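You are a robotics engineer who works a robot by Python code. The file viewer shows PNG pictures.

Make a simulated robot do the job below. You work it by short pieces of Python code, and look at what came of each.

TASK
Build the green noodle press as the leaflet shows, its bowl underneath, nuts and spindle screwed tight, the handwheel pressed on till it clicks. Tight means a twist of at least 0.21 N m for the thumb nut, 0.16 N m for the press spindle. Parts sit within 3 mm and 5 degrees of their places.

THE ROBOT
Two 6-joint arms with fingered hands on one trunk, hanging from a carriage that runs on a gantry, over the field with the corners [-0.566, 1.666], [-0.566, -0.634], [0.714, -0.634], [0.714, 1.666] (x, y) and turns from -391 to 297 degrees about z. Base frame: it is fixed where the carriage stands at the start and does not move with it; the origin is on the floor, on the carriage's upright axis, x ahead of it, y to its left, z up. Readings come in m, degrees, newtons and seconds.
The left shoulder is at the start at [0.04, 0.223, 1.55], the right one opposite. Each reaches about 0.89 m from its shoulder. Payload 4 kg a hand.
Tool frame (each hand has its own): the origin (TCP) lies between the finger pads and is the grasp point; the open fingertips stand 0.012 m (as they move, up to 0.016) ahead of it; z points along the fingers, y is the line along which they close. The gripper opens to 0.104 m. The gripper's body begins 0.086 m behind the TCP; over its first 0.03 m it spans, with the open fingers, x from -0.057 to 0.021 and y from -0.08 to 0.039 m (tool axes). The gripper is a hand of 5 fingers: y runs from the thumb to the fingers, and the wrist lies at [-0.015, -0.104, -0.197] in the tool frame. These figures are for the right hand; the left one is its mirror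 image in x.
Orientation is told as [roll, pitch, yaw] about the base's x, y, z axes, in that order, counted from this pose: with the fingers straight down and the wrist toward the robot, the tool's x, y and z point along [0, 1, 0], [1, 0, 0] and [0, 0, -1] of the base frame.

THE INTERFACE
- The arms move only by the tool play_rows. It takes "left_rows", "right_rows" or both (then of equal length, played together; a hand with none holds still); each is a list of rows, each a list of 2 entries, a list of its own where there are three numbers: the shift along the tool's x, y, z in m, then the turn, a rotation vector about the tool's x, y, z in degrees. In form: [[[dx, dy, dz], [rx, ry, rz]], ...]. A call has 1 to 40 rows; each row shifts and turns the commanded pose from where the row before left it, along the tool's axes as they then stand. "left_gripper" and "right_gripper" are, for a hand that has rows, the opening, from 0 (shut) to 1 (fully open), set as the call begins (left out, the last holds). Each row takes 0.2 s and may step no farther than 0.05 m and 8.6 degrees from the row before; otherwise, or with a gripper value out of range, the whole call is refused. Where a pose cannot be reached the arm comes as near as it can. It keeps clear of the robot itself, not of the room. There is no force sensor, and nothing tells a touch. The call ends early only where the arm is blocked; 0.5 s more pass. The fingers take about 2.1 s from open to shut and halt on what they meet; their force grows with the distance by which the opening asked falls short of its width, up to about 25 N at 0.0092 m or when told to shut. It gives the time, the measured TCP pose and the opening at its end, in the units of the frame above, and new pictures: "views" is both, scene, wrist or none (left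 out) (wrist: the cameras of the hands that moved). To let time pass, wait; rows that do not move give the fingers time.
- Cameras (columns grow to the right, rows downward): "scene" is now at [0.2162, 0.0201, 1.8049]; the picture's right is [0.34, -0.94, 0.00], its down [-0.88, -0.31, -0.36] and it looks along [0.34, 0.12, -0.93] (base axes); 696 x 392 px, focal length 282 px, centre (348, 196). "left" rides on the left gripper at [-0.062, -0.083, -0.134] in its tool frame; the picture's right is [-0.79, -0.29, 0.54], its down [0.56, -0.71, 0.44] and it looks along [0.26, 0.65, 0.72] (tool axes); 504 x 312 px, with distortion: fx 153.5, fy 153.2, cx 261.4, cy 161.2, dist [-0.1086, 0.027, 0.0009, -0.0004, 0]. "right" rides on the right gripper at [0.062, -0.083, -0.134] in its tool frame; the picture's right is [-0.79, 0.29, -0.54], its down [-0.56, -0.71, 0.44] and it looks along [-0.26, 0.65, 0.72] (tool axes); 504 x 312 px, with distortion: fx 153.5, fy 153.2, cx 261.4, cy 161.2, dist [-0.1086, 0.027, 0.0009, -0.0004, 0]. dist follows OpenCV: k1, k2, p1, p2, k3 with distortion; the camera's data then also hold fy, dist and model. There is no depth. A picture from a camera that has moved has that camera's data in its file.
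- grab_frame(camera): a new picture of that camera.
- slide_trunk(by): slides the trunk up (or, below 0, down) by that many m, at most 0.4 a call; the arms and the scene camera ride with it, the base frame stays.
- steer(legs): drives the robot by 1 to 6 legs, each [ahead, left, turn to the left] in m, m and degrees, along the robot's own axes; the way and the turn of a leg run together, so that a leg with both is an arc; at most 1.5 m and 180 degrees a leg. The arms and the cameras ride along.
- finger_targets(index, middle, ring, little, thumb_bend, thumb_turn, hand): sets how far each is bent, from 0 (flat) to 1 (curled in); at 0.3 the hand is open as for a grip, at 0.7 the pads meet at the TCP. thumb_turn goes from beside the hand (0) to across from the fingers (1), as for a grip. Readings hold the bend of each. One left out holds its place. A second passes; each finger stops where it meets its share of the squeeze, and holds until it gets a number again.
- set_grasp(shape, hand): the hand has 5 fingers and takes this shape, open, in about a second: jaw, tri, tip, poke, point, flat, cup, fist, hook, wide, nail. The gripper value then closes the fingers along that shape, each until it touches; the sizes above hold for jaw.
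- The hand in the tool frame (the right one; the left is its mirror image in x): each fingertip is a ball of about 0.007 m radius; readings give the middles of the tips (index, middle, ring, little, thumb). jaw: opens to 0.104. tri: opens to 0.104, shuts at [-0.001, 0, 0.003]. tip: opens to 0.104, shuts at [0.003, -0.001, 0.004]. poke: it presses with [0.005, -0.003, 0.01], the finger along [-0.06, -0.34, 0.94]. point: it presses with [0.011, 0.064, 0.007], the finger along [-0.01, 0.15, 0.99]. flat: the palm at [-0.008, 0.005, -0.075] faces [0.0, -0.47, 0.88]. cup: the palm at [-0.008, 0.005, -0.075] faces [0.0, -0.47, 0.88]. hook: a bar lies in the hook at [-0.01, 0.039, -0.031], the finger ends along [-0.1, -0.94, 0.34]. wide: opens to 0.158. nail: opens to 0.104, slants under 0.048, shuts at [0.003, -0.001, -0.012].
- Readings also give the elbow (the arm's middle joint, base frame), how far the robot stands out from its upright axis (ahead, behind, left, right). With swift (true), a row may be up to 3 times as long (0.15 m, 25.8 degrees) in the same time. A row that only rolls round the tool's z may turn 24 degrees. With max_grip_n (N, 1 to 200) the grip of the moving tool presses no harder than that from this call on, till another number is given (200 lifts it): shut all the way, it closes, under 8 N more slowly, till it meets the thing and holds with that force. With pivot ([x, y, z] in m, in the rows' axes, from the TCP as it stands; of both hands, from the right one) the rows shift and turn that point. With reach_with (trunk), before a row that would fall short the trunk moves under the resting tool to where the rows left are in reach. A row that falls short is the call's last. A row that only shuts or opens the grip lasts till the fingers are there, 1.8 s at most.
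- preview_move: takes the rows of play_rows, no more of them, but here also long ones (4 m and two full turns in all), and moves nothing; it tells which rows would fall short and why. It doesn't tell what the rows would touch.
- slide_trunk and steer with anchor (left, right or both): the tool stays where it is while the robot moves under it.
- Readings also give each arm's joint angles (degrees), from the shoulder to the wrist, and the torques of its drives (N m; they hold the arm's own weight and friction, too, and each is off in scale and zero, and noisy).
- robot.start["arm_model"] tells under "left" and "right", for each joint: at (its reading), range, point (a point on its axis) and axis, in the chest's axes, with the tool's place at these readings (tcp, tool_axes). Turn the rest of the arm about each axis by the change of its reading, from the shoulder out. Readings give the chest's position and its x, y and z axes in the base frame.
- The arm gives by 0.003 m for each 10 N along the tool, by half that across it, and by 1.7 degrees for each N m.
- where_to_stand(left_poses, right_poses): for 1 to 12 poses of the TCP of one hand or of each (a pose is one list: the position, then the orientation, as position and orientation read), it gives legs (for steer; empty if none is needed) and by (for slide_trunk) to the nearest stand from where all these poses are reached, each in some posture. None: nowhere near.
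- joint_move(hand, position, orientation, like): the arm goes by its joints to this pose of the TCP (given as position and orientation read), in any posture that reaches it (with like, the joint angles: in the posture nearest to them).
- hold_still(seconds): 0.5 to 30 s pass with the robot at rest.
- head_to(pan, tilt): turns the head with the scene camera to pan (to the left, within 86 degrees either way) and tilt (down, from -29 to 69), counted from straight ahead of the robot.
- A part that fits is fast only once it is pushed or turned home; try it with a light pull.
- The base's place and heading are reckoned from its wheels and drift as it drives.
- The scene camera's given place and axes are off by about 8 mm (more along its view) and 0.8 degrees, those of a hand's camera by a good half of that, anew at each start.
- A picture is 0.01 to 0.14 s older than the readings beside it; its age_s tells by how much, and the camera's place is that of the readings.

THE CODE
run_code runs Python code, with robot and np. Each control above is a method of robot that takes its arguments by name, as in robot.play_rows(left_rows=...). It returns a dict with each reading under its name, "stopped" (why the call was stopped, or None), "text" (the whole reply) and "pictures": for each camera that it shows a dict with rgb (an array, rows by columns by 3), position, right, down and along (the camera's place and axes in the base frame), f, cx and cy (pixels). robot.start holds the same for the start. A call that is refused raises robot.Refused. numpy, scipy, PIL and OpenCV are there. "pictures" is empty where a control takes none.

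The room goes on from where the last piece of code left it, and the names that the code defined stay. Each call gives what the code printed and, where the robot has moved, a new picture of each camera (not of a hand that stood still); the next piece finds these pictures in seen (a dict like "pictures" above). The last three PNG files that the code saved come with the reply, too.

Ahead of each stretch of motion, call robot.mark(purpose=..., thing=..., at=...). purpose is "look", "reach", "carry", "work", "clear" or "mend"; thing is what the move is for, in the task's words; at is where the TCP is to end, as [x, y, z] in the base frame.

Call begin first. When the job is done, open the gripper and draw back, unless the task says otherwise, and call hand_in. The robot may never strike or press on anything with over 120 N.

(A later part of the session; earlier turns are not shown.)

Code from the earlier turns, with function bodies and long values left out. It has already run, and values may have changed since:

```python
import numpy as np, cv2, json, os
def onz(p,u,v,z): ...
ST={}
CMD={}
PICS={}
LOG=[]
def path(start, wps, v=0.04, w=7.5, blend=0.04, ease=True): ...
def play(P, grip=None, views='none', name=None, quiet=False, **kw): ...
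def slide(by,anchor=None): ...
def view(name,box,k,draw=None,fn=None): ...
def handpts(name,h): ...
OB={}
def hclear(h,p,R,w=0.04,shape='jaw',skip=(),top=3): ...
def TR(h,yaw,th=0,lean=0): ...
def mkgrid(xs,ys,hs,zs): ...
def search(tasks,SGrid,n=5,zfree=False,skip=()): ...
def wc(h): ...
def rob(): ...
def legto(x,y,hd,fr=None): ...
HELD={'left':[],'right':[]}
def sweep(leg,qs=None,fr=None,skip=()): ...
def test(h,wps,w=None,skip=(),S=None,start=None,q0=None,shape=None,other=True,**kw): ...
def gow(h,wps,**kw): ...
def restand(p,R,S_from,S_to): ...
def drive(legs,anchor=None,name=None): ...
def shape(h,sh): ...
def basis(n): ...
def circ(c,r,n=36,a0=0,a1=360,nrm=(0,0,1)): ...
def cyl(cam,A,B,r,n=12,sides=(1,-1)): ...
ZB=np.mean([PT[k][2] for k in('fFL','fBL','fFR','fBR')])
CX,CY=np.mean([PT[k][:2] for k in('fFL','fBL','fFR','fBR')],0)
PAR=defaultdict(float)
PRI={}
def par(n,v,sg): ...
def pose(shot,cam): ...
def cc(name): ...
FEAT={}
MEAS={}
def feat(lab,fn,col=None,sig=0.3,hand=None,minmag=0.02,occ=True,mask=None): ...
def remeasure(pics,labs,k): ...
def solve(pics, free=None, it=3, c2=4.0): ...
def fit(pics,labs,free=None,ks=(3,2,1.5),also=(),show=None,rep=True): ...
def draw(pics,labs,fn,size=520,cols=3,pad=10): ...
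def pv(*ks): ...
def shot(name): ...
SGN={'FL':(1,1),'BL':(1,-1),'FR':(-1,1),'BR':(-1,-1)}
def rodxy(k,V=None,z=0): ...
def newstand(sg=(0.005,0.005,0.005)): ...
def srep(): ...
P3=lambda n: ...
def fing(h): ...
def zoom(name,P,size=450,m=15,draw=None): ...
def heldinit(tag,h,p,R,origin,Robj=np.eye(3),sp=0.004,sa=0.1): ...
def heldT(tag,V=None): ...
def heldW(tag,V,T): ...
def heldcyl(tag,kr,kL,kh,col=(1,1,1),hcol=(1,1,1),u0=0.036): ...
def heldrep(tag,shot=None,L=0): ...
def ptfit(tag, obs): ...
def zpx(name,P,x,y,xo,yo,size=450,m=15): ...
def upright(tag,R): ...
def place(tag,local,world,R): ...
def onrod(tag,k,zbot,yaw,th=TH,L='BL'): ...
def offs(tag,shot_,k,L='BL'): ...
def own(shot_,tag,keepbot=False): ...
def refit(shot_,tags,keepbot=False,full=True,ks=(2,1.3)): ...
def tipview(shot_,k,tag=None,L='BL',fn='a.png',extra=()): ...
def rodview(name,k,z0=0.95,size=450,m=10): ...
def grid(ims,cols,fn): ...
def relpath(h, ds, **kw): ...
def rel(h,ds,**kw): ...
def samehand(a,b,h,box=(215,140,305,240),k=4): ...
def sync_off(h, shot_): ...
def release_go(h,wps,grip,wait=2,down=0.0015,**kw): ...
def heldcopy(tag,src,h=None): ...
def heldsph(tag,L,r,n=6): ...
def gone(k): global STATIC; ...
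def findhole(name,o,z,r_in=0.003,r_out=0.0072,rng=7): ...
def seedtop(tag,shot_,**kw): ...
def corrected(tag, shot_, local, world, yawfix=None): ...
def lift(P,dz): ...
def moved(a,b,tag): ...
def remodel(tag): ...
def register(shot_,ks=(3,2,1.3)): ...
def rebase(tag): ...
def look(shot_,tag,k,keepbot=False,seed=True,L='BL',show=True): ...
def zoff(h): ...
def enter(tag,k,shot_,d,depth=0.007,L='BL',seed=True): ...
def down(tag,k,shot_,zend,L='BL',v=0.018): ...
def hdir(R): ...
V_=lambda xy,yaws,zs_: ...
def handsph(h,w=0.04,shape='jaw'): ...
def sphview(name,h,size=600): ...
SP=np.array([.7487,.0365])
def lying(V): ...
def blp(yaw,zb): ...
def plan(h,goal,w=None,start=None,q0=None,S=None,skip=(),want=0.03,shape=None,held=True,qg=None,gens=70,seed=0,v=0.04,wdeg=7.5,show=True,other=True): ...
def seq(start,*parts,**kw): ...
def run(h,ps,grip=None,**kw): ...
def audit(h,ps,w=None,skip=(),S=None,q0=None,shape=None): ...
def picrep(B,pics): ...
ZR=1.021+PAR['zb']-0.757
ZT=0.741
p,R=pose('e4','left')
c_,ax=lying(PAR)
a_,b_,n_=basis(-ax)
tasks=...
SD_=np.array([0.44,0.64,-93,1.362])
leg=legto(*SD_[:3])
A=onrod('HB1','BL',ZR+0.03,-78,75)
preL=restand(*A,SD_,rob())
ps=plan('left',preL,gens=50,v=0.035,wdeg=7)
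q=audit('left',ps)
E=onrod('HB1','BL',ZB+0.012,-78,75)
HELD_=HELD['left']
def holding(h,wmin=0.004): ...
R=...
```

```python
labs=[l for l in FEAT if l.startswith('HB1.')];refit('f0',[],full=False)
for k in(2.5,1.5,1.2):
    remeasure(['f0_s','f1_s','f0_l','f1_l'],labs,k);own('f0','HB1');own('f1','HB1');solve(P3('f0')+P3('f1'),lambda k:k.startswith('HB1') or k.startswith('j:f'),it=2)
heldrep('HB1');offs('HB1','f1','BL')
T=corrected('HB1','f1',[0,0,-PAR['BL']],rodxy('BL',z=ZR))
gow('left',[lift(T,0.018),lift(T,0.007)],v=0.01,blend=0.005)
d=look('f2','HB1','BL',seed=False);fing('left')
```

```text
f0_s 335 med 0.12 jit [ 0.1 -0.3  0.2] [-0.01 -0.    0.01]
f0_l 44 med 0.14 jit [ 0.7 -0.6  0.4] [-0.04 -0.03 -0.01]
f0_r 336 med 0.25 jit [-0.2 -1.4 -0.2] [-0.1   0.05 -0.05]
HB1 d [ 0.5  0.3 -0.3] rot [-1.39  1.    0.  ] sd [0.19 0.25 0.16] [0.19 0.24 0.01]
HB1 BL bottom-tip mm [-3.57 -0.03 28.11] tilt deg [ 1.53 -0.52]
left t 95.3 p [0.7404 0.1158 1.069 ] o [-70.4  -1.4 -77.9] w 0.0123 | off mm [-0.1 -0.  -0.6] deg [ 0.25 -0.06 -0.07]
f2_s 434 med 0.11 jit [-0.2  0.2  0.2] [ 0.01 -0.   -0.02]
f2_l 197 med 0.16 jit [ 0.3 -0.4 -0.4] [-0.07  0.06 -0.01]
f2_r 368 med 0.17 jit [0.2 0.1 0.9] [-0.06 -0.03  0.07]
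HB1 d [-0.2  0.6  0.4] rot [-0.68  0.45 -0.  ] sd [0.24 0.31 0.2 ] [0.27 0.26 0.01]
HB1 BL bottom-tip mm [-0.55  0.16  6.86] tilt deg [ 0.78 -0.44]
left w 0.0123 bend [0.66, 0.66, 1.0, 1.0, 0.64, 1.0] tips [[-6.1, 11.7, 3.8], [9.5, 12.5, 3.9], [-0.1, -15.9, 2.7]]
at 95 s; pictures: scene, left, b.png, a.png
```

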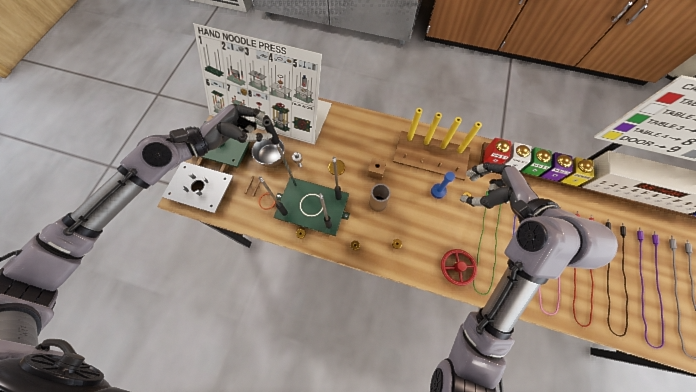

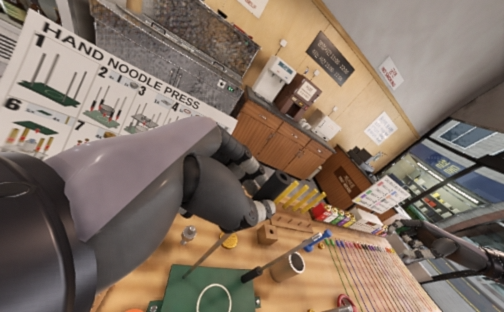

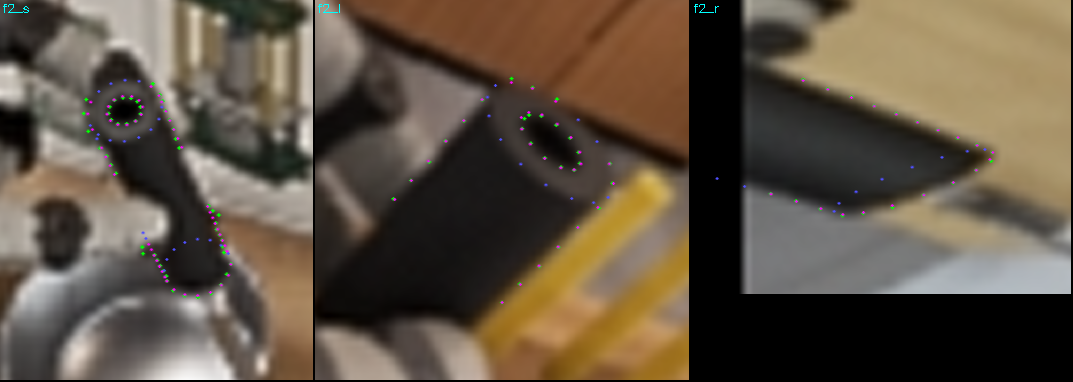

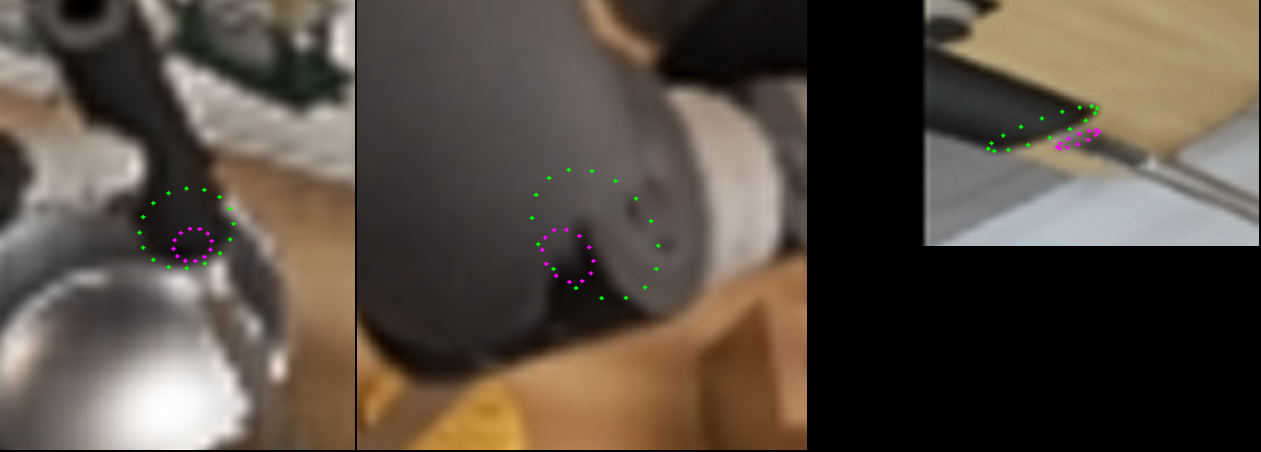

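```python
heldsph('HB1',0.0747,0.0097)
for zb_ in(0.004,0.008,0.012): 
    T=corrected('HB1','f2',[0,0,-PAR['BL']],rodxy('BL',z=ZB+zb_));print(zb_,hclear('left',*T,0.032,'tri',skip=('rodBL',),top=4))
ok,n=enter('HB1','BL','f2',d)
if ok:
    down('HB1','BL',n,ZB+0.008);shot('f3');refit('f3',[],full=False);offs('HB1','f3','BL');print(ZB-ZR);fing('left')
    grid([zoom(n,np.array([rodxy('BL',z=ZB),rodxy('BL',z=0.85),[*SP,0.78]]),450,25) for n in('f3_s','f3_r')],2,'a.png')
```

```text
0.004 [(0.0112, 'bowl', 'palm'), (0.0149, 'base', 'f3'), (0.0173, 'table', 'f3'), (0.0177, 'spindle', 'd1')]
0.008 [(0.0112, 'bowl', 'palm'), (0.0172, 'base', 'f3'), (0.0177, 'spindle', 'd1'), (0.0213, 'table', 'f3')]
0.012 [(0.0115, 'bowl', 'palm'), (0.0177, 'spindle', 'd1'), (0.0199, 'base', 'f3'), (0.0253, 'table', 'f3')]
left t 96.4 p [0.7406 0.1133 1.0548] o [-70.5  -1.4 -77.9] w 0.0123 | off mm [-0.4 -2.4 -0.9] deg [ 0.23  0.04 -0.07]
f2e_s 377 med 0.11 jit [-0.1  0.2  0.2] [ 0.   -0.   -0.01]
f2e_l 185 med 0.18 jit [-0.5 -0.2  0.2] [ 0.08 -0.09 -0.03]
f2e_r 358 med 0.18 jit [ 0.4 -0.2  0.3] [-0.01 -0.05  0.07]
short mm -0.1 bore moved [0.25 0.5 ]
HB1 BL bottom-tip mm [-0.95 -0.81 -7.15] tilt deg [ 0.76 -0.57]
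left t 100.1 p [0.741  0.1168 0.8061] o [-69.6  -2.3 -77.8] w 0.0101 | off mm [-0.2  0.4 -0.8] deg [ 0.11 -0.27  0.06]
f3_s 403 med 0.11 jit [-0.2  0.4  0.4] [-0.   -0.   -0.01]
f3_l 215 med 0.27 jit [0.2 0.2 1.5] [-0.06  0.   -0.12]
f3_r 317 med 0.17 jit [ 0.3 -0.3  0.6] [-0.03 -0.04  0.07]
HB1 BL bottom-tip mm [   1.84    1.89 -254.97] tilt deg [-0.26  0.35]
-0.2639999999999997
left w 0.0101 bend [0.64, 0.66, 1.0, 1.0, 0.65, 1.0] tips [[-6.9, 13.5, 5.1], [9.5, 12.5, 3.9], [-0.5, -15.1, 2.8]]
at 100 s; pictures: scene, left, a.png
```

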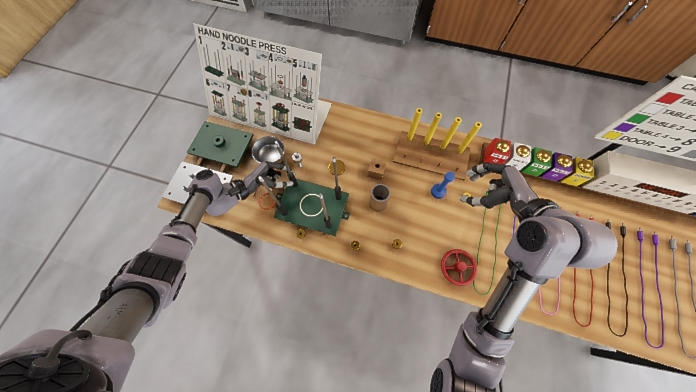

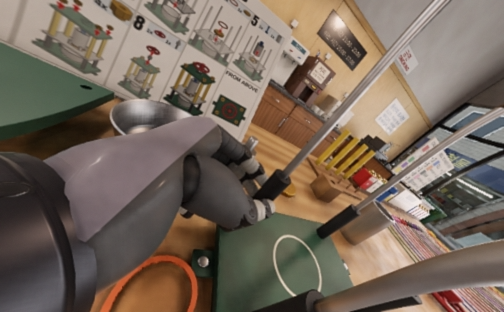

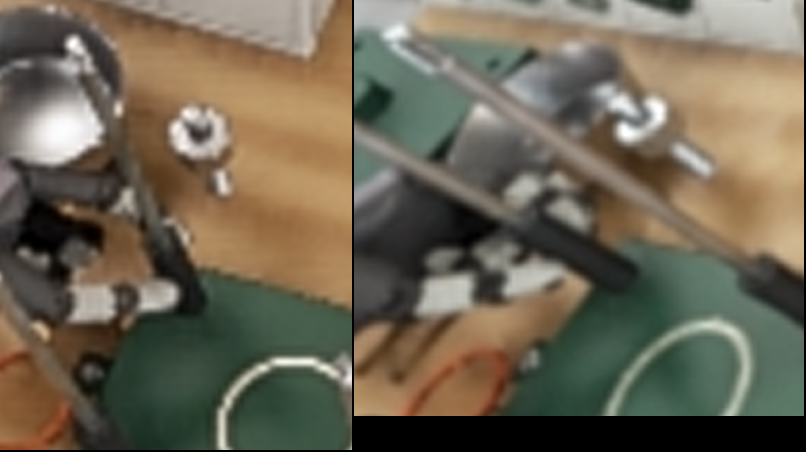

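```python
for k,v,sg in(('Wx',.855,.005),('Wy',.0335,.005),('Wz',.788,.005),('Wr',.0555,.002)): par(k,v,sg)
feat('bowl.o',lambda V,c:circ([V['Wx'],V['Wy'],V['Wz']],V['Wr'],40),None,mask=lambda cam,cv:((cam['position']-cv[0])*cv[2]).sum(1)<0.35*(cam['position'][2]-0.79))
pics=['1_l','p1b_l','lf2_l','e0_l','d1_s','p1b_s','c1_s','0_s','d2_l','c3_r'];fit(pics,['bowl.o'],free=lambda k:k[0]=='W',ks=(3,2,1.3),rep=False);pv('Wx','Wy','Wz','Wr');draw(['p1b_l','e0_l','d2_l','lf2_l'],['bowl.o'],'a.png',size=330,cols=4)
OB['bowl']=('c',PAR['Wx'],PAR['Wy'],PAR['Wr'],ZT,PAR['Wz']);OB['SBL']=('c',*rodxy('BL')[:2],0.0097,ZB,ZB+0.0747);HELD['left']=[]
for k in SGN: OB['S'+k]=('c',*rodxy(k)[:2],0.0097,ZB,ZB+0.0747)
RB=TR('left',-108);PB=np.array([PAR['Wx'],PAR['Wy'],PAR['Wz']-0.006])-RB[:,0]*0.004
print(hclear('left',PB,RB,0.135,'wide',skip=('bowl',)))
p,R=wc('left');hh=hdir(R);p0=(p-[0,0,0.005],R);p1=(p-hh*0.028+[0,0,0.04],R)
ps1=[p0]*3+path(p0,[p1],0.02);q=audit('left',ps1,0.033,skip=('SBL',))
ps2=plan('left',(PB+[0,0,0.06],RB),w=0.033,start=p1,q0=q,gens=40,want=0.025);q=audit('left',ps2,0.033,q0=q);print(hclear('left',*ps2[-1],0.158,'wide'))
```

```text
Wx=0.8559(0.1) Wy=0.0342(0.1) Wz=0.7934(0.2) Wr=0.0538(0.1)
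[(0.0269, 'leaf', 't2'), (0.0451, 'table', 't1'), (0.0601, 'rodBL', 'cam')]
left rows 7 err 0.0000 margin 42 jump 6 q5 -50 [  5.  33.  61. 122. -50. -26.] [(0.012, 'rodBL', 't0'), (0.0123, 'bowl', 'palm'), (0.0151, 'base', 'f3')]
left plan rows 12 len 0.12 (direct 0.12) minclear 0.026 lack -0.001 margin 42 q5 -50 q [ 23.  24.  67.  38. -58. -28.]
left rows 12 err 0.0000 margin 45 jump 8 q5 -51 [ 23.  24.  67.  38. -58. -28.] [(0.0266, 'bowl', 'f3'), (0.0281, 'rodBL', 't0'), (0.0293, 'SBL', 't4')]
[(0.0514, 'leaf', 't2'), (0.0601, 'rodBL', 'cam'), (0.0674, 'bowl', 't1')]
at 100 s; pictures: a.png
```

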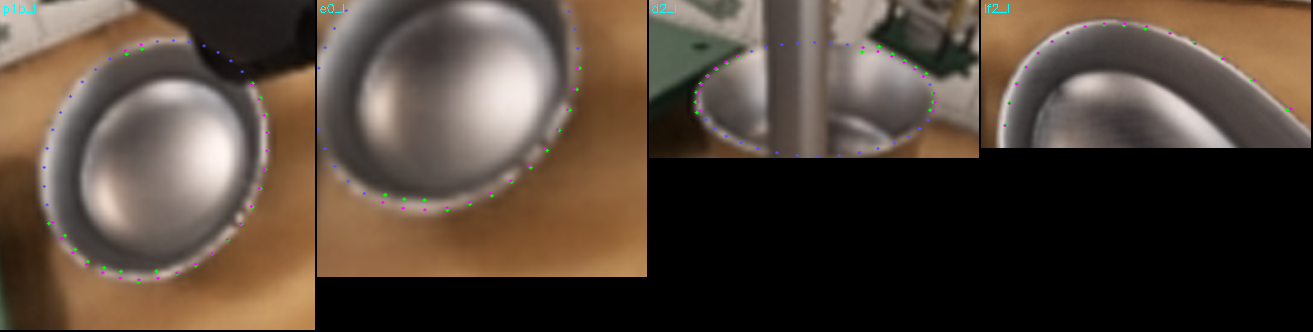

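```python
PAR['Wz']=0.792;PB=np.array([PAR['Wx'],PAR['Wy'],PAR['Wz']-0.006])-RB[:,0]*0.004
robot.mark(purpose="reach",thing="bowl",at=[float(v) for v in PB])
run('left',ps1+ps2,0.32);shape('left','wide');shot('g0');refit('g0',[],full=False)
cam=cc('g0_l');grid([view('g0_l',(150,90,400,312),3,[(circ([PAR['Wx'],PAR['Wy'],PAR['Wz']],0.055)[0],(255,0,255))]+handpts('g0_l','left')[:1]),zoom('g0_r',np.array([rodxy('BL',z=ZB),[.86,.03,0.9],rodxy('FR',z=ZB)]),660,25)],2,'a.png')
```

```text
left t 104.4 p [0.8519 0.0366 0.8461] o [   0.    -0.1 -107.9] w 0.035 | off mm [-0.5  1.3 -1.3] deg [-0.1   0.03  0.1 ]
left wide [0.13, 0.17, 0.17, 0.11, 0.0, 0.96] [[-0.0134, 0.0836, -0.0163], [0.01, 0.0811, -0.0126], [0.0325, 0.0784, -0.0145], [0.0586, 0.069, -0.0296], [0.0, -0.0812, -0.0114]] 0.1458
g0_s 355 med 0.11 jit [-0.2  0.2  0.2] [ 0.   -0.   -0.01]
g0_l 92 med 0.26 jit [1.3 0.4 1.8] [ 0.08 -0.1   0.04]
g0_r 351 med 0.18 jit [-0.  -0.6  0.3] [-0.03 -0.04  0.06]
at 105 s; pictures: scene, left, a.png
```

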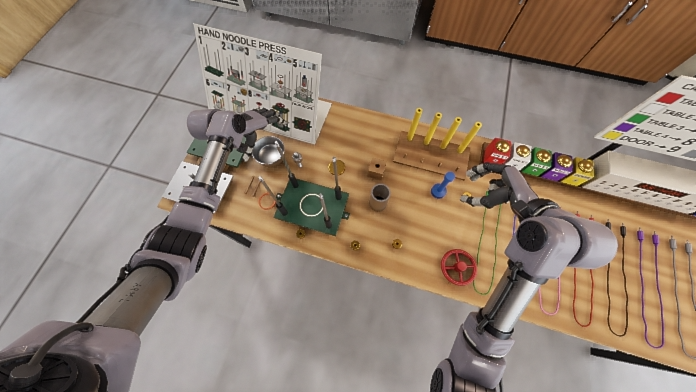

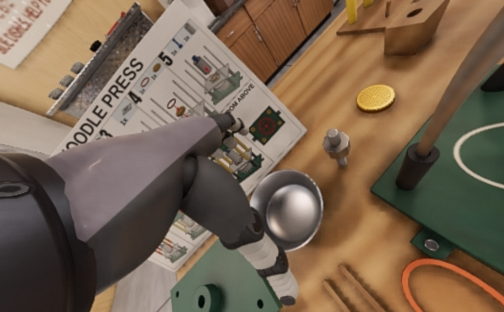

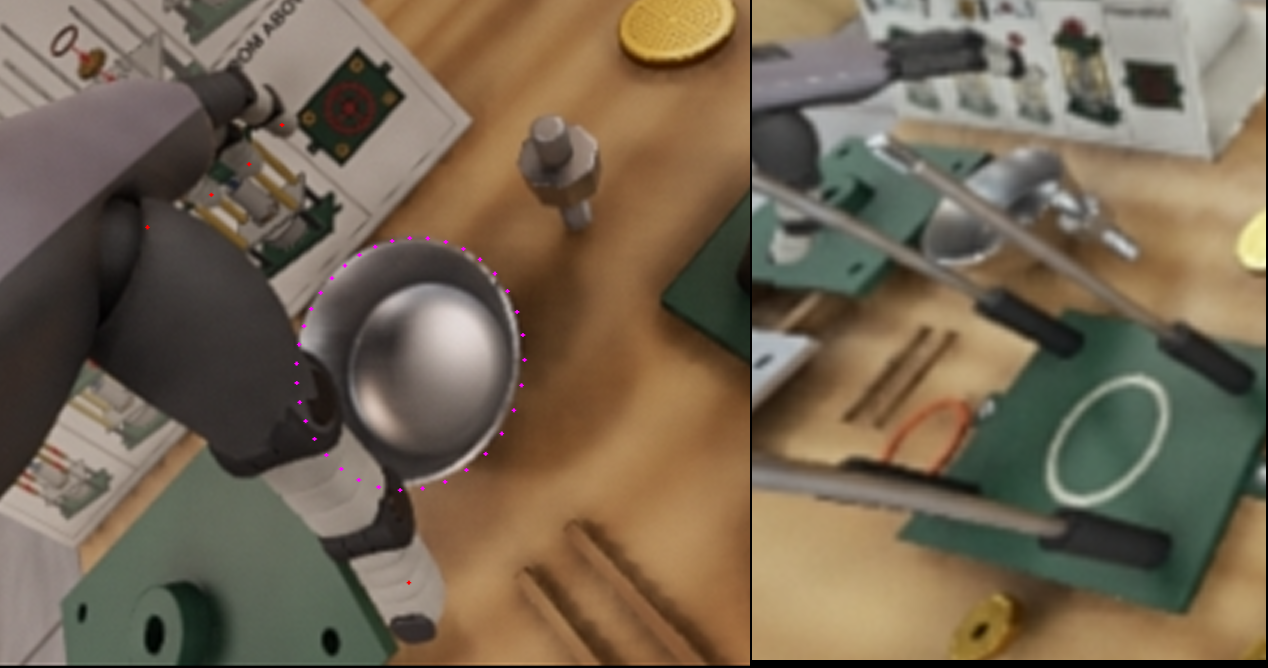

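```python
p,R=pose('g0','left');PB=np.array([PAR['Wx'],PAR['Wy'],PAR['Wz']-0.0045])-R[:,0]*0.004;d=PB-p;print(d*1000)
rel('left',[d],v=0.02,grip=0.86);fing('left');shot('g1')
play({'left':[CMD['left']]*6},grip=0,max_grip_n=12);print(ST['left_fingertips'],ST['left_grip_width']);shot('g2')
rel('left',[[0,0,0.02]],v=0.007);print(ST['left_fingertips'],ST['left_grip_width']);shot('g3')
grid([view(n,(170,100,400,312),2.4) for n in('g1_l','g2_l','g3_l')],3,'a.png')
```

```text
[ -0.9589   0.1221 -60.2766]
left t 107.0 p [0.8521 0.0347 0.7866] o [  -0.1    0.3 -107.9] w 0.1376 | off mm [ 0.6 -0.7 -0.5] deg [0.32 0.   0.1 ]
left w 0.1376 bend [0.22, 0.21, 0.19, 0.1, 0.0, 0.97] tips [[-13.4, 71.8, -6.3], [9.1, 75.2, -7.1], [0.8, -76.3, -8.1]]
left t 111.7 p [0.8525 0.0352 0.7864] o [  -0.1    0.4 -108.1] w 0.069 | off mm [ 1.  -0.2 -0.7] deg [ 0.41 -0.03 -0.1 ]
[[-0.0086, 0.028, 0.0038], [0.0097, 0.0156, 0.0027], [0.0275, 0.0183, 0.0001], [0.0554, 0.0577, -0.0201], [-0.0001, -0.0712, -0.004]] 0.069
left t 113.1 p [0.8511 0.0353 0.8066] o [  -0.1    0.  -107.9] w 0.0395 | off mm [-0.4 -0.1 -0.5] deg [0.03 0.1  0.1 ]
[[-0.0063, 0.0091, 0.0038], [0.0101, 0.0032, 0.004], [0.026, 0.0039, 0.0011], [0.0541, 0.0531, -0.0179], [-0.0005, -0.0476, 0.0029]] 0.0395
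at 113 s; pictures: scene, left, a.png
```

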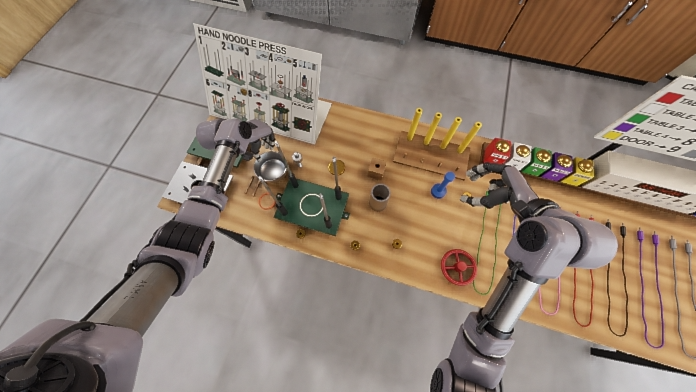

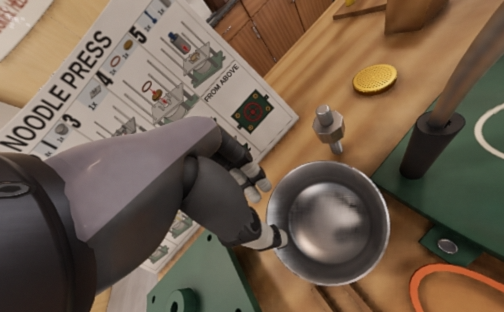

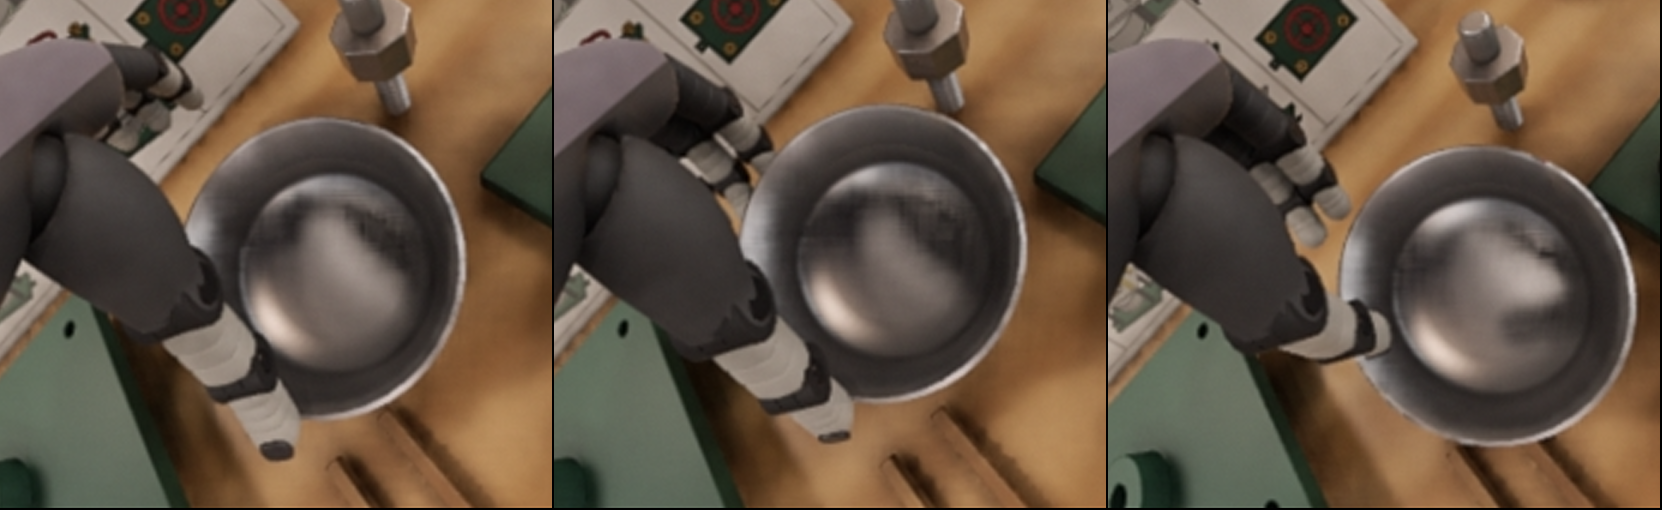

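```python
W0=[PAR['Wx'],PAR['Wy'],PAR['Wz']];dr=[(circ(W0,0.055)[0],(255,0,255))]
for n in('g1','g2','g3'): refit(n,[],full=False)
grid([view(n+'_s',(215,95,335,215),3.8,dr+handpts(n+'_s','left')[:1]) for n in('g0','g1','g2','g3')]+[view(n+'_r',(60,150,180,270),3.8,dr+handpts(n+'_r','left')[:1]) for n in('g0','g1','g2','g3')],4,'a.png')
view('g1_l',(150,90,420,312),3,dr+handpts('g1_l','left')[:1],'b.png');
```

```text
g1_s 362 med 0.13 jit [-0.2  0.3  0.3] [ 0.   -0.   -0.02]
g1_l 31 med 0.24 jit [ 1.  -0.4  1.8] [ 0.03 -0.05  0.14]
g1_r 317 med 0.18 jit [-0.1 -0.4  0. ] [-0.07 -0.07  0.07]
g2_s 359 med 0.11 jit [-0.3  0.3  0.3] [-0.   -0.   -0.01]
g2_l 32 med 0.25 jit [ 0.9 -0.4  1.9] [ 0.03 -0.07  0.22]
g2_r 319 med 0.18 jit [-0.3 -0.2  0.4] [-0.09 -0.06  0.07]
g3_s 356 med 0.11 jit [-0.1  0.3  0.3] [-0.   -0.   -0.02]
g3_l 52 med 0.27 jit [ 0.4 -0.2  1.7] [ 0.04 -0.18  0.15]
g3_r 335 med 0.20 jit [-0.1 -0.4  0.4] [-0.05 -0.03  0.05]
at 113 s; pictures: a.png, b.png
```

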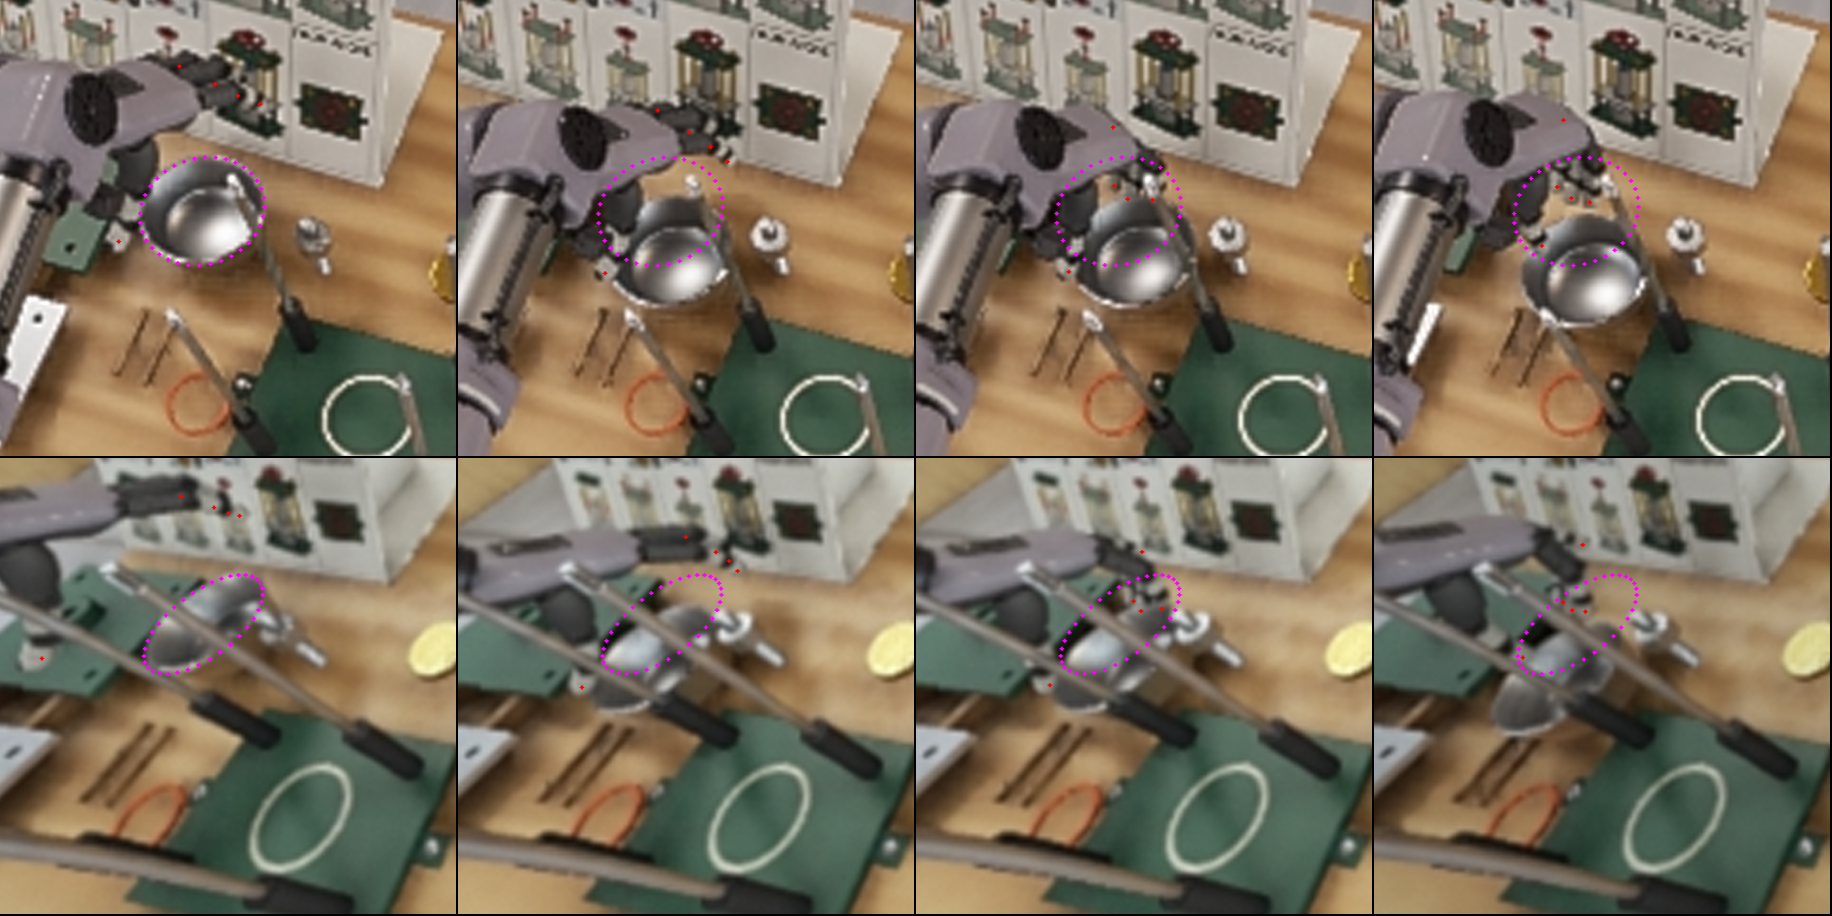

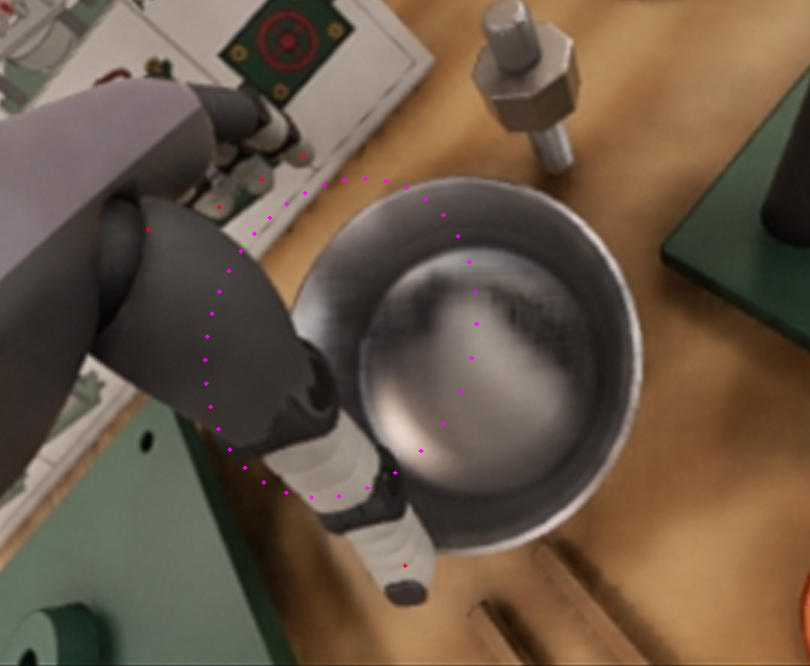

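```python
for k in [k for k in MEAS if k[1]=='bowl.o']: MEAS.pop(k)
c0=onz(cc('g3_l'),328,223,0.792);print(c0)
for k,v,sg in(('Wx',c0[0],.01),('Wy',c0[1],.01),('Wz',.792,.001),('Wr',.055,.001)): par(k,v,sg)
OB.pop('bowl')
for n in P3('g3'): PICS[n]['obs'].pop('bowl',None)
feat('bowl.o',lambda V,c:circ([V['Wx'],V['Wy'],V['Wz']],V['Wr'],40),None)
fit(['g3_l','g3_s'],['bowl.o'],free=lambda k:k in('Wx','Wy'),ks=(6,4,2,1.5),rep=False);pv('Wx','Wy','Wz','Wr');draw(['g3_l','g3_s'],['bowl.o'],'a.png',size=400)
OB['bowl']=('c',PAR['Wx'],PAR['Wy'],0.055,ZT,0.792)
for y in(-115,-108,-100,-92):
    R=TR('left',y);print(y,hclear('left',np.array([PAR['Wx'],PAR['Wy'],0.786])-R[:,0]*0.002,R,0.158,'wide',skip=('bowl',)))
print([ (l['time'],l['left_grip_width'],l['left_joint angles'],l['chest position']) for l in LOG[-4:]])
```

```text
[0.8253 0.0984 0.792 ]
Wx=0.8254(0.1) Wy=0.0943(0.1) Wz=0.7920(0.2) Wr=0.0550(0.1)
-115 [(0.005, 'spindle', 't0'), (0.0148, 'spindle2', 'd0'), (0.0415, 'rodFL', 'cam')]
-108 [(0.0154, 'spindle', 't0'), (0.0249, 'spindle2', 'd0'), (0.0294, 'rodFL', 'cam')]
-100 [(0.0184, 'rodFL', 'cam'), (0.0272, 'spindle', 't0'), (0.0355, 'spindle2', 'd0')]
-92 [(0.013, 'rodFL', 'cam'), (0.0389, 'spindle', 't0'), (0.045, 'oring', 't4')]
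[(104.4, 0.035, [23.0, 23.9, 0.0, 66.4, 38.9, -57.9, -29.0], [0.4437, 0.6404, 1.3608]), (107.0, 0.1376, [27.8, 21.0, 0.0, 49.7, 41.2, -48.8, -38.7], [0.4438, 0.6403, 1.3609]), (111.7, 0.069, [27.8, 21.0, 0.0, 49.7, 41.2, -48.8, -38.7], [0.4439, 0.6403, 1.3609]), (113.1, 0.0395, [25.3, 22.0, 0.0, 56.5, 40.1, -51.9, -34.8], [0.4437, 0.6402, 1.3608])]
at 113 s; pictures: a.png
```

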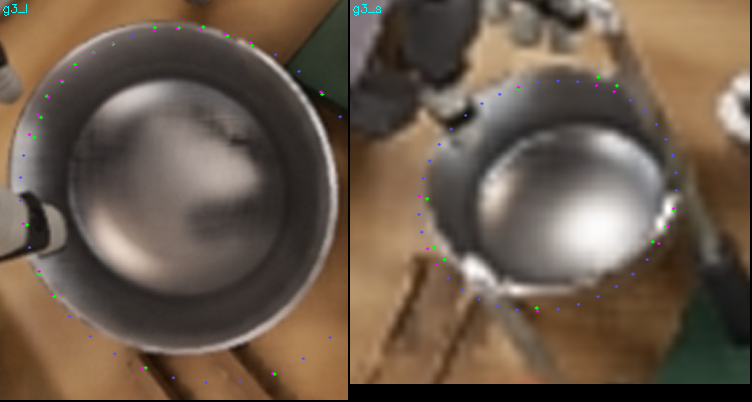

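```python
def circfit(P):
    P=np.array(P)[:,:2];A=np.c_[2*P,np.ones(len(P))];s_=np.linalg.lstsq(A,(P**2).sum(1),rcond=None)[0];return s_[:2],np.sqrt(s_[2]+s_[:2]@s_[:2])
pts=[(1108+230,285),(1108+380,145),(1108+528,300),(1108+385,445),(1108+275,180),(1108+490,200),(1108+490,405)]
Pw=[onz(cc('g3_l'),170+(x-1108+.5)/2.4-.5,100+(y+.5)/2.4-.5,0.792) for x,y in pts];c0,r0=circfit(Pw);print(c0,r0,[round(np.linalg.norm(p[:2]-c0),4) for p in Pw])
for k,v,sg in(('Wx',c0[0],.01),('Wy',c0[1],.01),('Wz',.792,.003),('Wr',.055,.002)): par(k,v,sg)
feat('bowl.o',lambda V,c:circ([V['Wx'],V['Wy'],V['Wz']],V['Wr'],40),None,occ=False)
for n in P3('g3'): PICS[n]['obs']={k:v for k,v in PICS[n]['obs'].items() if k.startswith('rod')}
fit(['g3_l','g3_s','g3_r'],['bowl.o'],free=lambda k:k[0]=='W',ks=(2.5,2,1.5),rep=False);pv('Wx','Wy','Wz','Wr');draw(['g3_l','g3_s','g3_r'],['bowl.o'],'a.png',size=400)
```

```text
[0.8263 0.0861] 0.05469557053388277 [np.float64(0.0545), np.float64(0.0543), np.float64(0.0546), np.float64(0.0545), np.float64(0.0552), np.float64(0.0548), np.float64(0.055)]
Wx=0.8264(0.1) Wy=0.0862(0.1) Wz=0.7911(0.3) Wr=0.0546(0.1)
at 113 s; pictures: a.png
```

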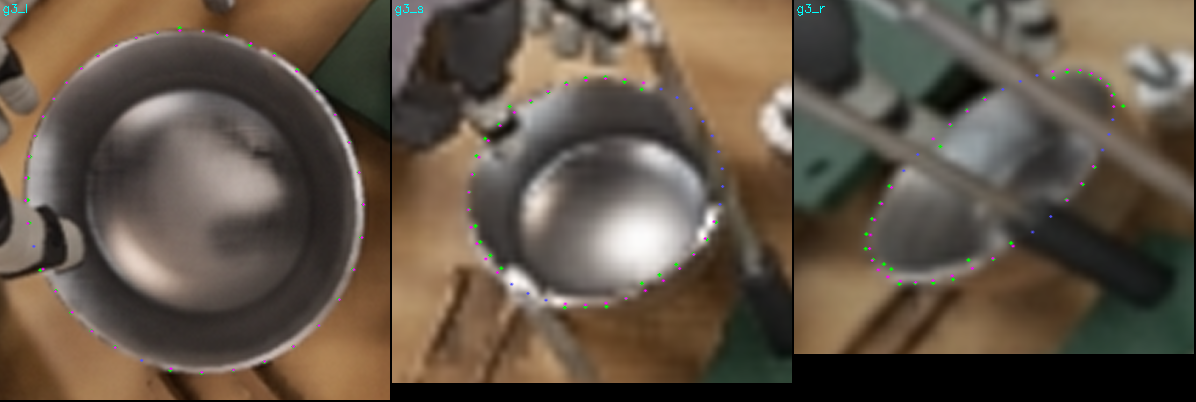

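```python
OB['bowl']=('c',PAR['Wx'],PAR['Wy'],0.055,ZT,0.791)
RB=TR('left',-102);PB=np.array([PAR['Wx'],PAR['Wy'],0.791-0.0045])-RB[:,0]*0.001
p,R=wc('left');wl=[(p+[0,0,0.022],R),(PB+[0,0,0.035],RB)];test('left',wl,w=0.14,v=0.012)
robot.mark(purpose="mend",thing="bowl",at=[float(v) for v in PB])
gow('left',wl,v=0.012,grip=0.88,blend=0.015);print(ST['left_fingertips'],ST['left_grip_width']);shot('g4');refit('g4',[],full=False)
dr=[(circ([PAR['Wx'],PAR['Wy'],0.791],0.0546)[0],(255,0,255))]
grid([view('g4_l',(150,90,400,312),2.4,dr+handpts('g4_l','left')[:1]),view('g4_s',(215,95,335,215),4.4,dr+handpts('g4_s','left')[:1]),view('g4_r',(60,150,180,270),4.4,dr+handpts('g4_r','left')[:1])],3,'a.png')
```

```text
left rows 8 err 0.0000 margin 44 jump 4 q5 -53 other 0.404 [ 10.  21.  80.  30. -55. -15.] [(0.022, 'rodFL', 'wr'), (0.0233, 'bowl', 't4'), (0.0366, 'spindle', 't0')]
left t 115.3 p [0.8252 0.0854 0.8206] o [   0.1    0.2 -102. ] w 0.1397 | off mm [-0.5 -0.8 -0.9] deg [ 0.17 -0.14  0.  ]
[[-0.0132, 0.075, -0.0079], [0.0093, 0.0771, -0.0075], [0.033, 0.0763, -0.0109], [0.0582, 0.0687, -0.0286], [0.0003, -0.077, -0.0093]] 0.1397
g4_s 384 med 0.10 jit [-0.2  0.3  0.3] [-0.   -0.   -0.01]
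g4_l 84 med 0.26 jit [0.2 0.1 0.7] [-0.15 -0.09  0.13]
g4_r 310 med 0.19 jit [ 0.1 -0.5  0.3] [-0.02 -0.02  0.05]
at 115 s; pictures: scene, left, a.png
```

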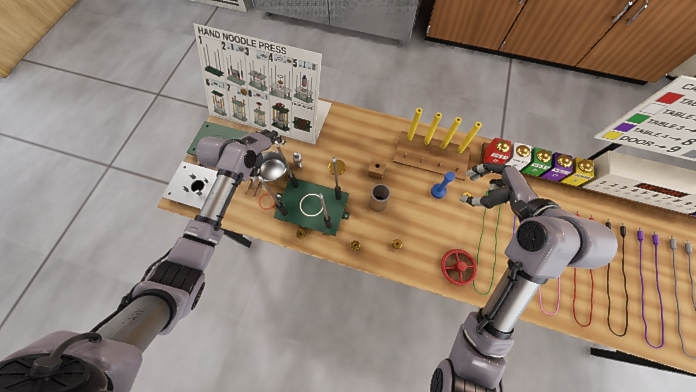

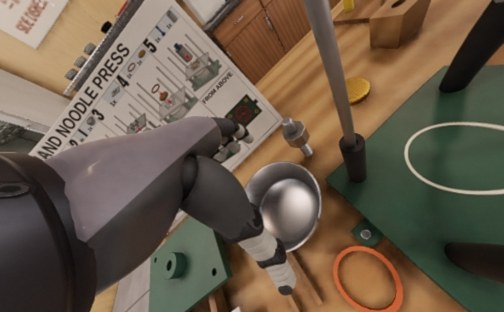

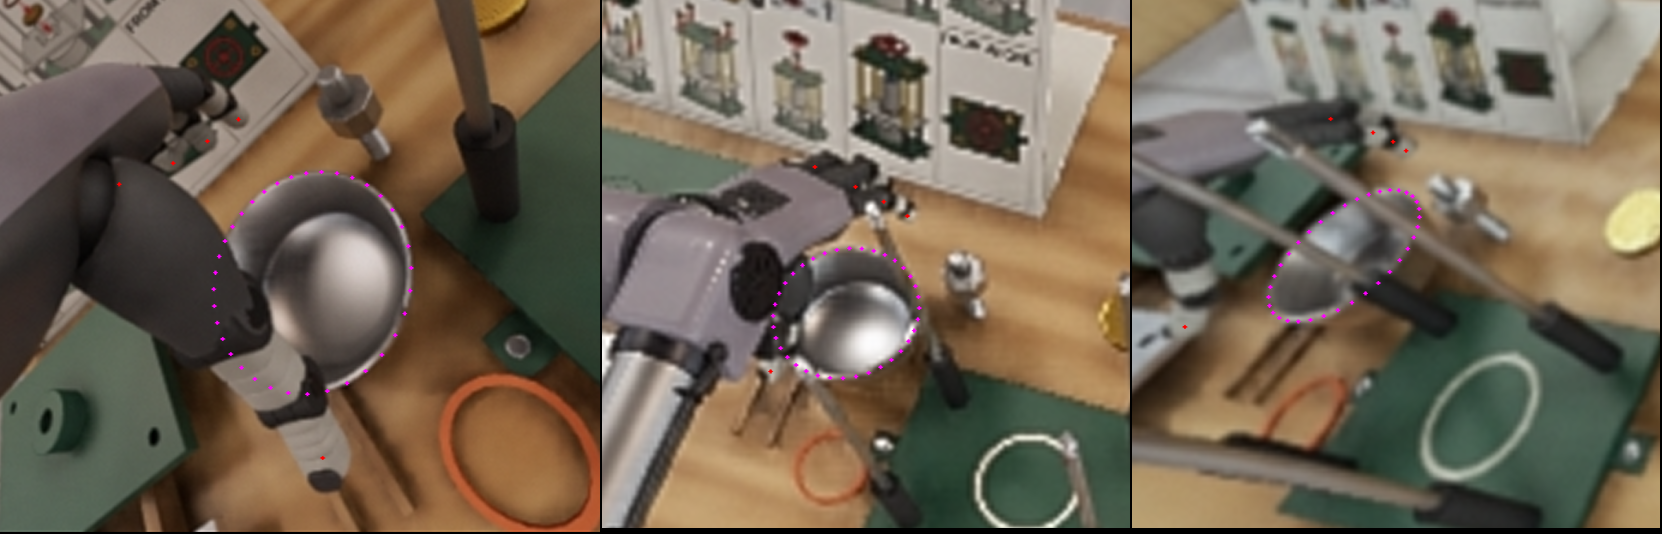

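```python
p,R=pose('g4','left');d=PB-p;print(d*1000);test('left',[(PB,RB)],w=0.14,skip=('bowl',))
rel('left',[d],v=0.008);print(ST['left_fingertips'],ST['left_grip_width']);shot('g5');refit('g5',[],full=False)
grid([view('g5_l',(150,90,400,312),2.4,dr+handpts('g5_l','left')[:1]),view('g5_s',(215,95,335,215),4.4,dr+handpts('g5_s','left')[:1]),view('g5_r',(60,150,180,270),4.4,dr+handpts('g5_r','left')[:1])],3,'a.png')
```

```text
[  0.235    1.2958 -34.3038]
left rows 1 err 0.0000 margin 43 jump 6 q5 -50 other 0.399 [ 12.  20.  73.  31. -50. -19.] [(0.0233, 'rodFL', 'fore'), (0.0284, 'spindle', 't0'), (0.0373, 'spindle2', 'd0')]
left t 116.9 p [0.8261 0.0871 0.7846] o [   0.1    0.2 -102. ] w 0.1397 | off mm [ 0.1 -0.4 -2.6] deg [ 0.17 -0.14  0.  ]
[[-0.0132, 0.075, -0.0079], [0.0093, 0.0771, -0.0075], [0.0324, 0.0771, -0.0115], [0.0586, 0.0702, -0.0313], [0.0003, -0.077, -0.0093]] 0.1397
g5_s 410 med 0.10 jit [-0.3  0.3  0.4] [-0.   -0.01 -0.02]
g5_l 69 med 0.30 jit [-0.   0.5  1.5] [-0.03 -0.13  0.26]
g5_r 300 med 0.19 jit [-0.  -0.5  0.3] [-0.04 -0.03  0.06]
at 117 s; pictures: scene, left, a.png
```

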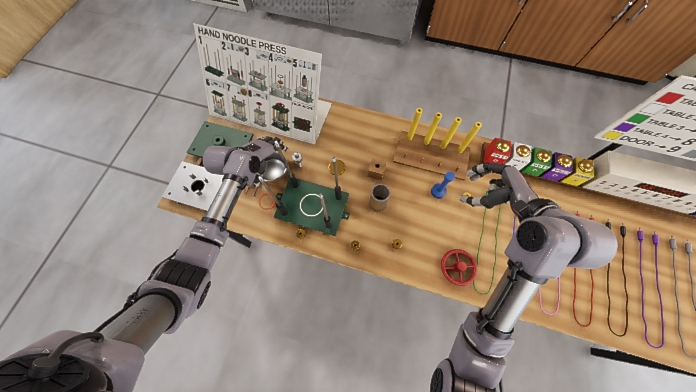

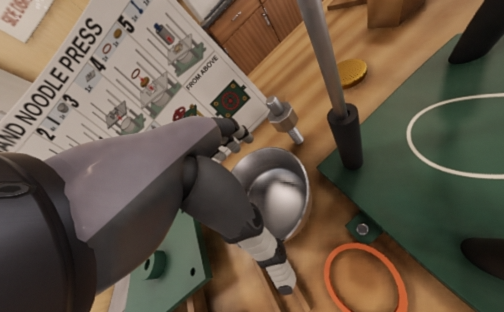

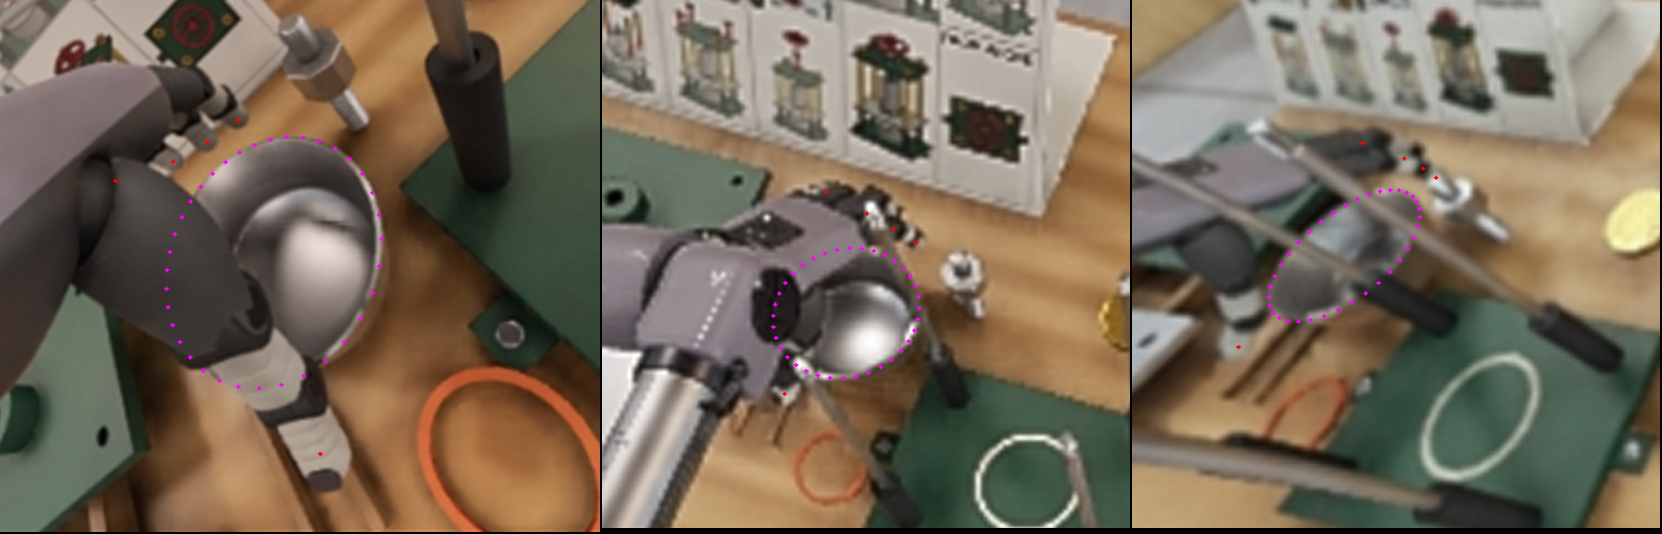

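```python
play({'left':[CMD['left']]*4},grip=0.60,max_grip_n=12);print(ST['left_fingertips'],ST['left_grip_width']);shot('g6')
if ST['left_grip_width']>0.097:
    rel('left',[[0,0,0.018]],v=0.007);print(ST['left_fingertips'],ST['left_grip_width'])
shot('g7')
grid([view(n,(170,100,380,300),3) for n in('g6_l','g7_l')]+[view('g7_r',(60,150,180,270),5,dr)],3,'a.png')
```

```text
left t 119.2 p [0.8262 0.0869 0.7849] o [   0.1    0.2 -102. ] w 0.1053 | off mm [ 0.2 -0.6 -2.3] deg [ 0.17 -0.14  0.  ]
[[-0.0106, 0.0572, 0.0033], [0.0101, 0.0545, 0.004], [0.0307, 0.0499, -0.0001], [0.0532, 0.0489, -0.0156], [0.0003, -0.0609, 0.0003]] 0.1053
left t 120.3 p [0.8261 0.0876 0.8041] o [   0.1    0.2 -102. ] w 0.1023 | off mm [ 0.1  0.1 -1.1] deg [ 0.17 -0.14  0.  ]
[[-0.0106, 0.0572, 0.0033], [0.0101, 0.0545, 0.004], [0.0301, 0.0495, -0.0006], [0.0534, 0.0472, -0.0139], [0.0001, -0.0626, 0.0003]] 0.1023
at 120 s; pictures: scene, left, a.png
```

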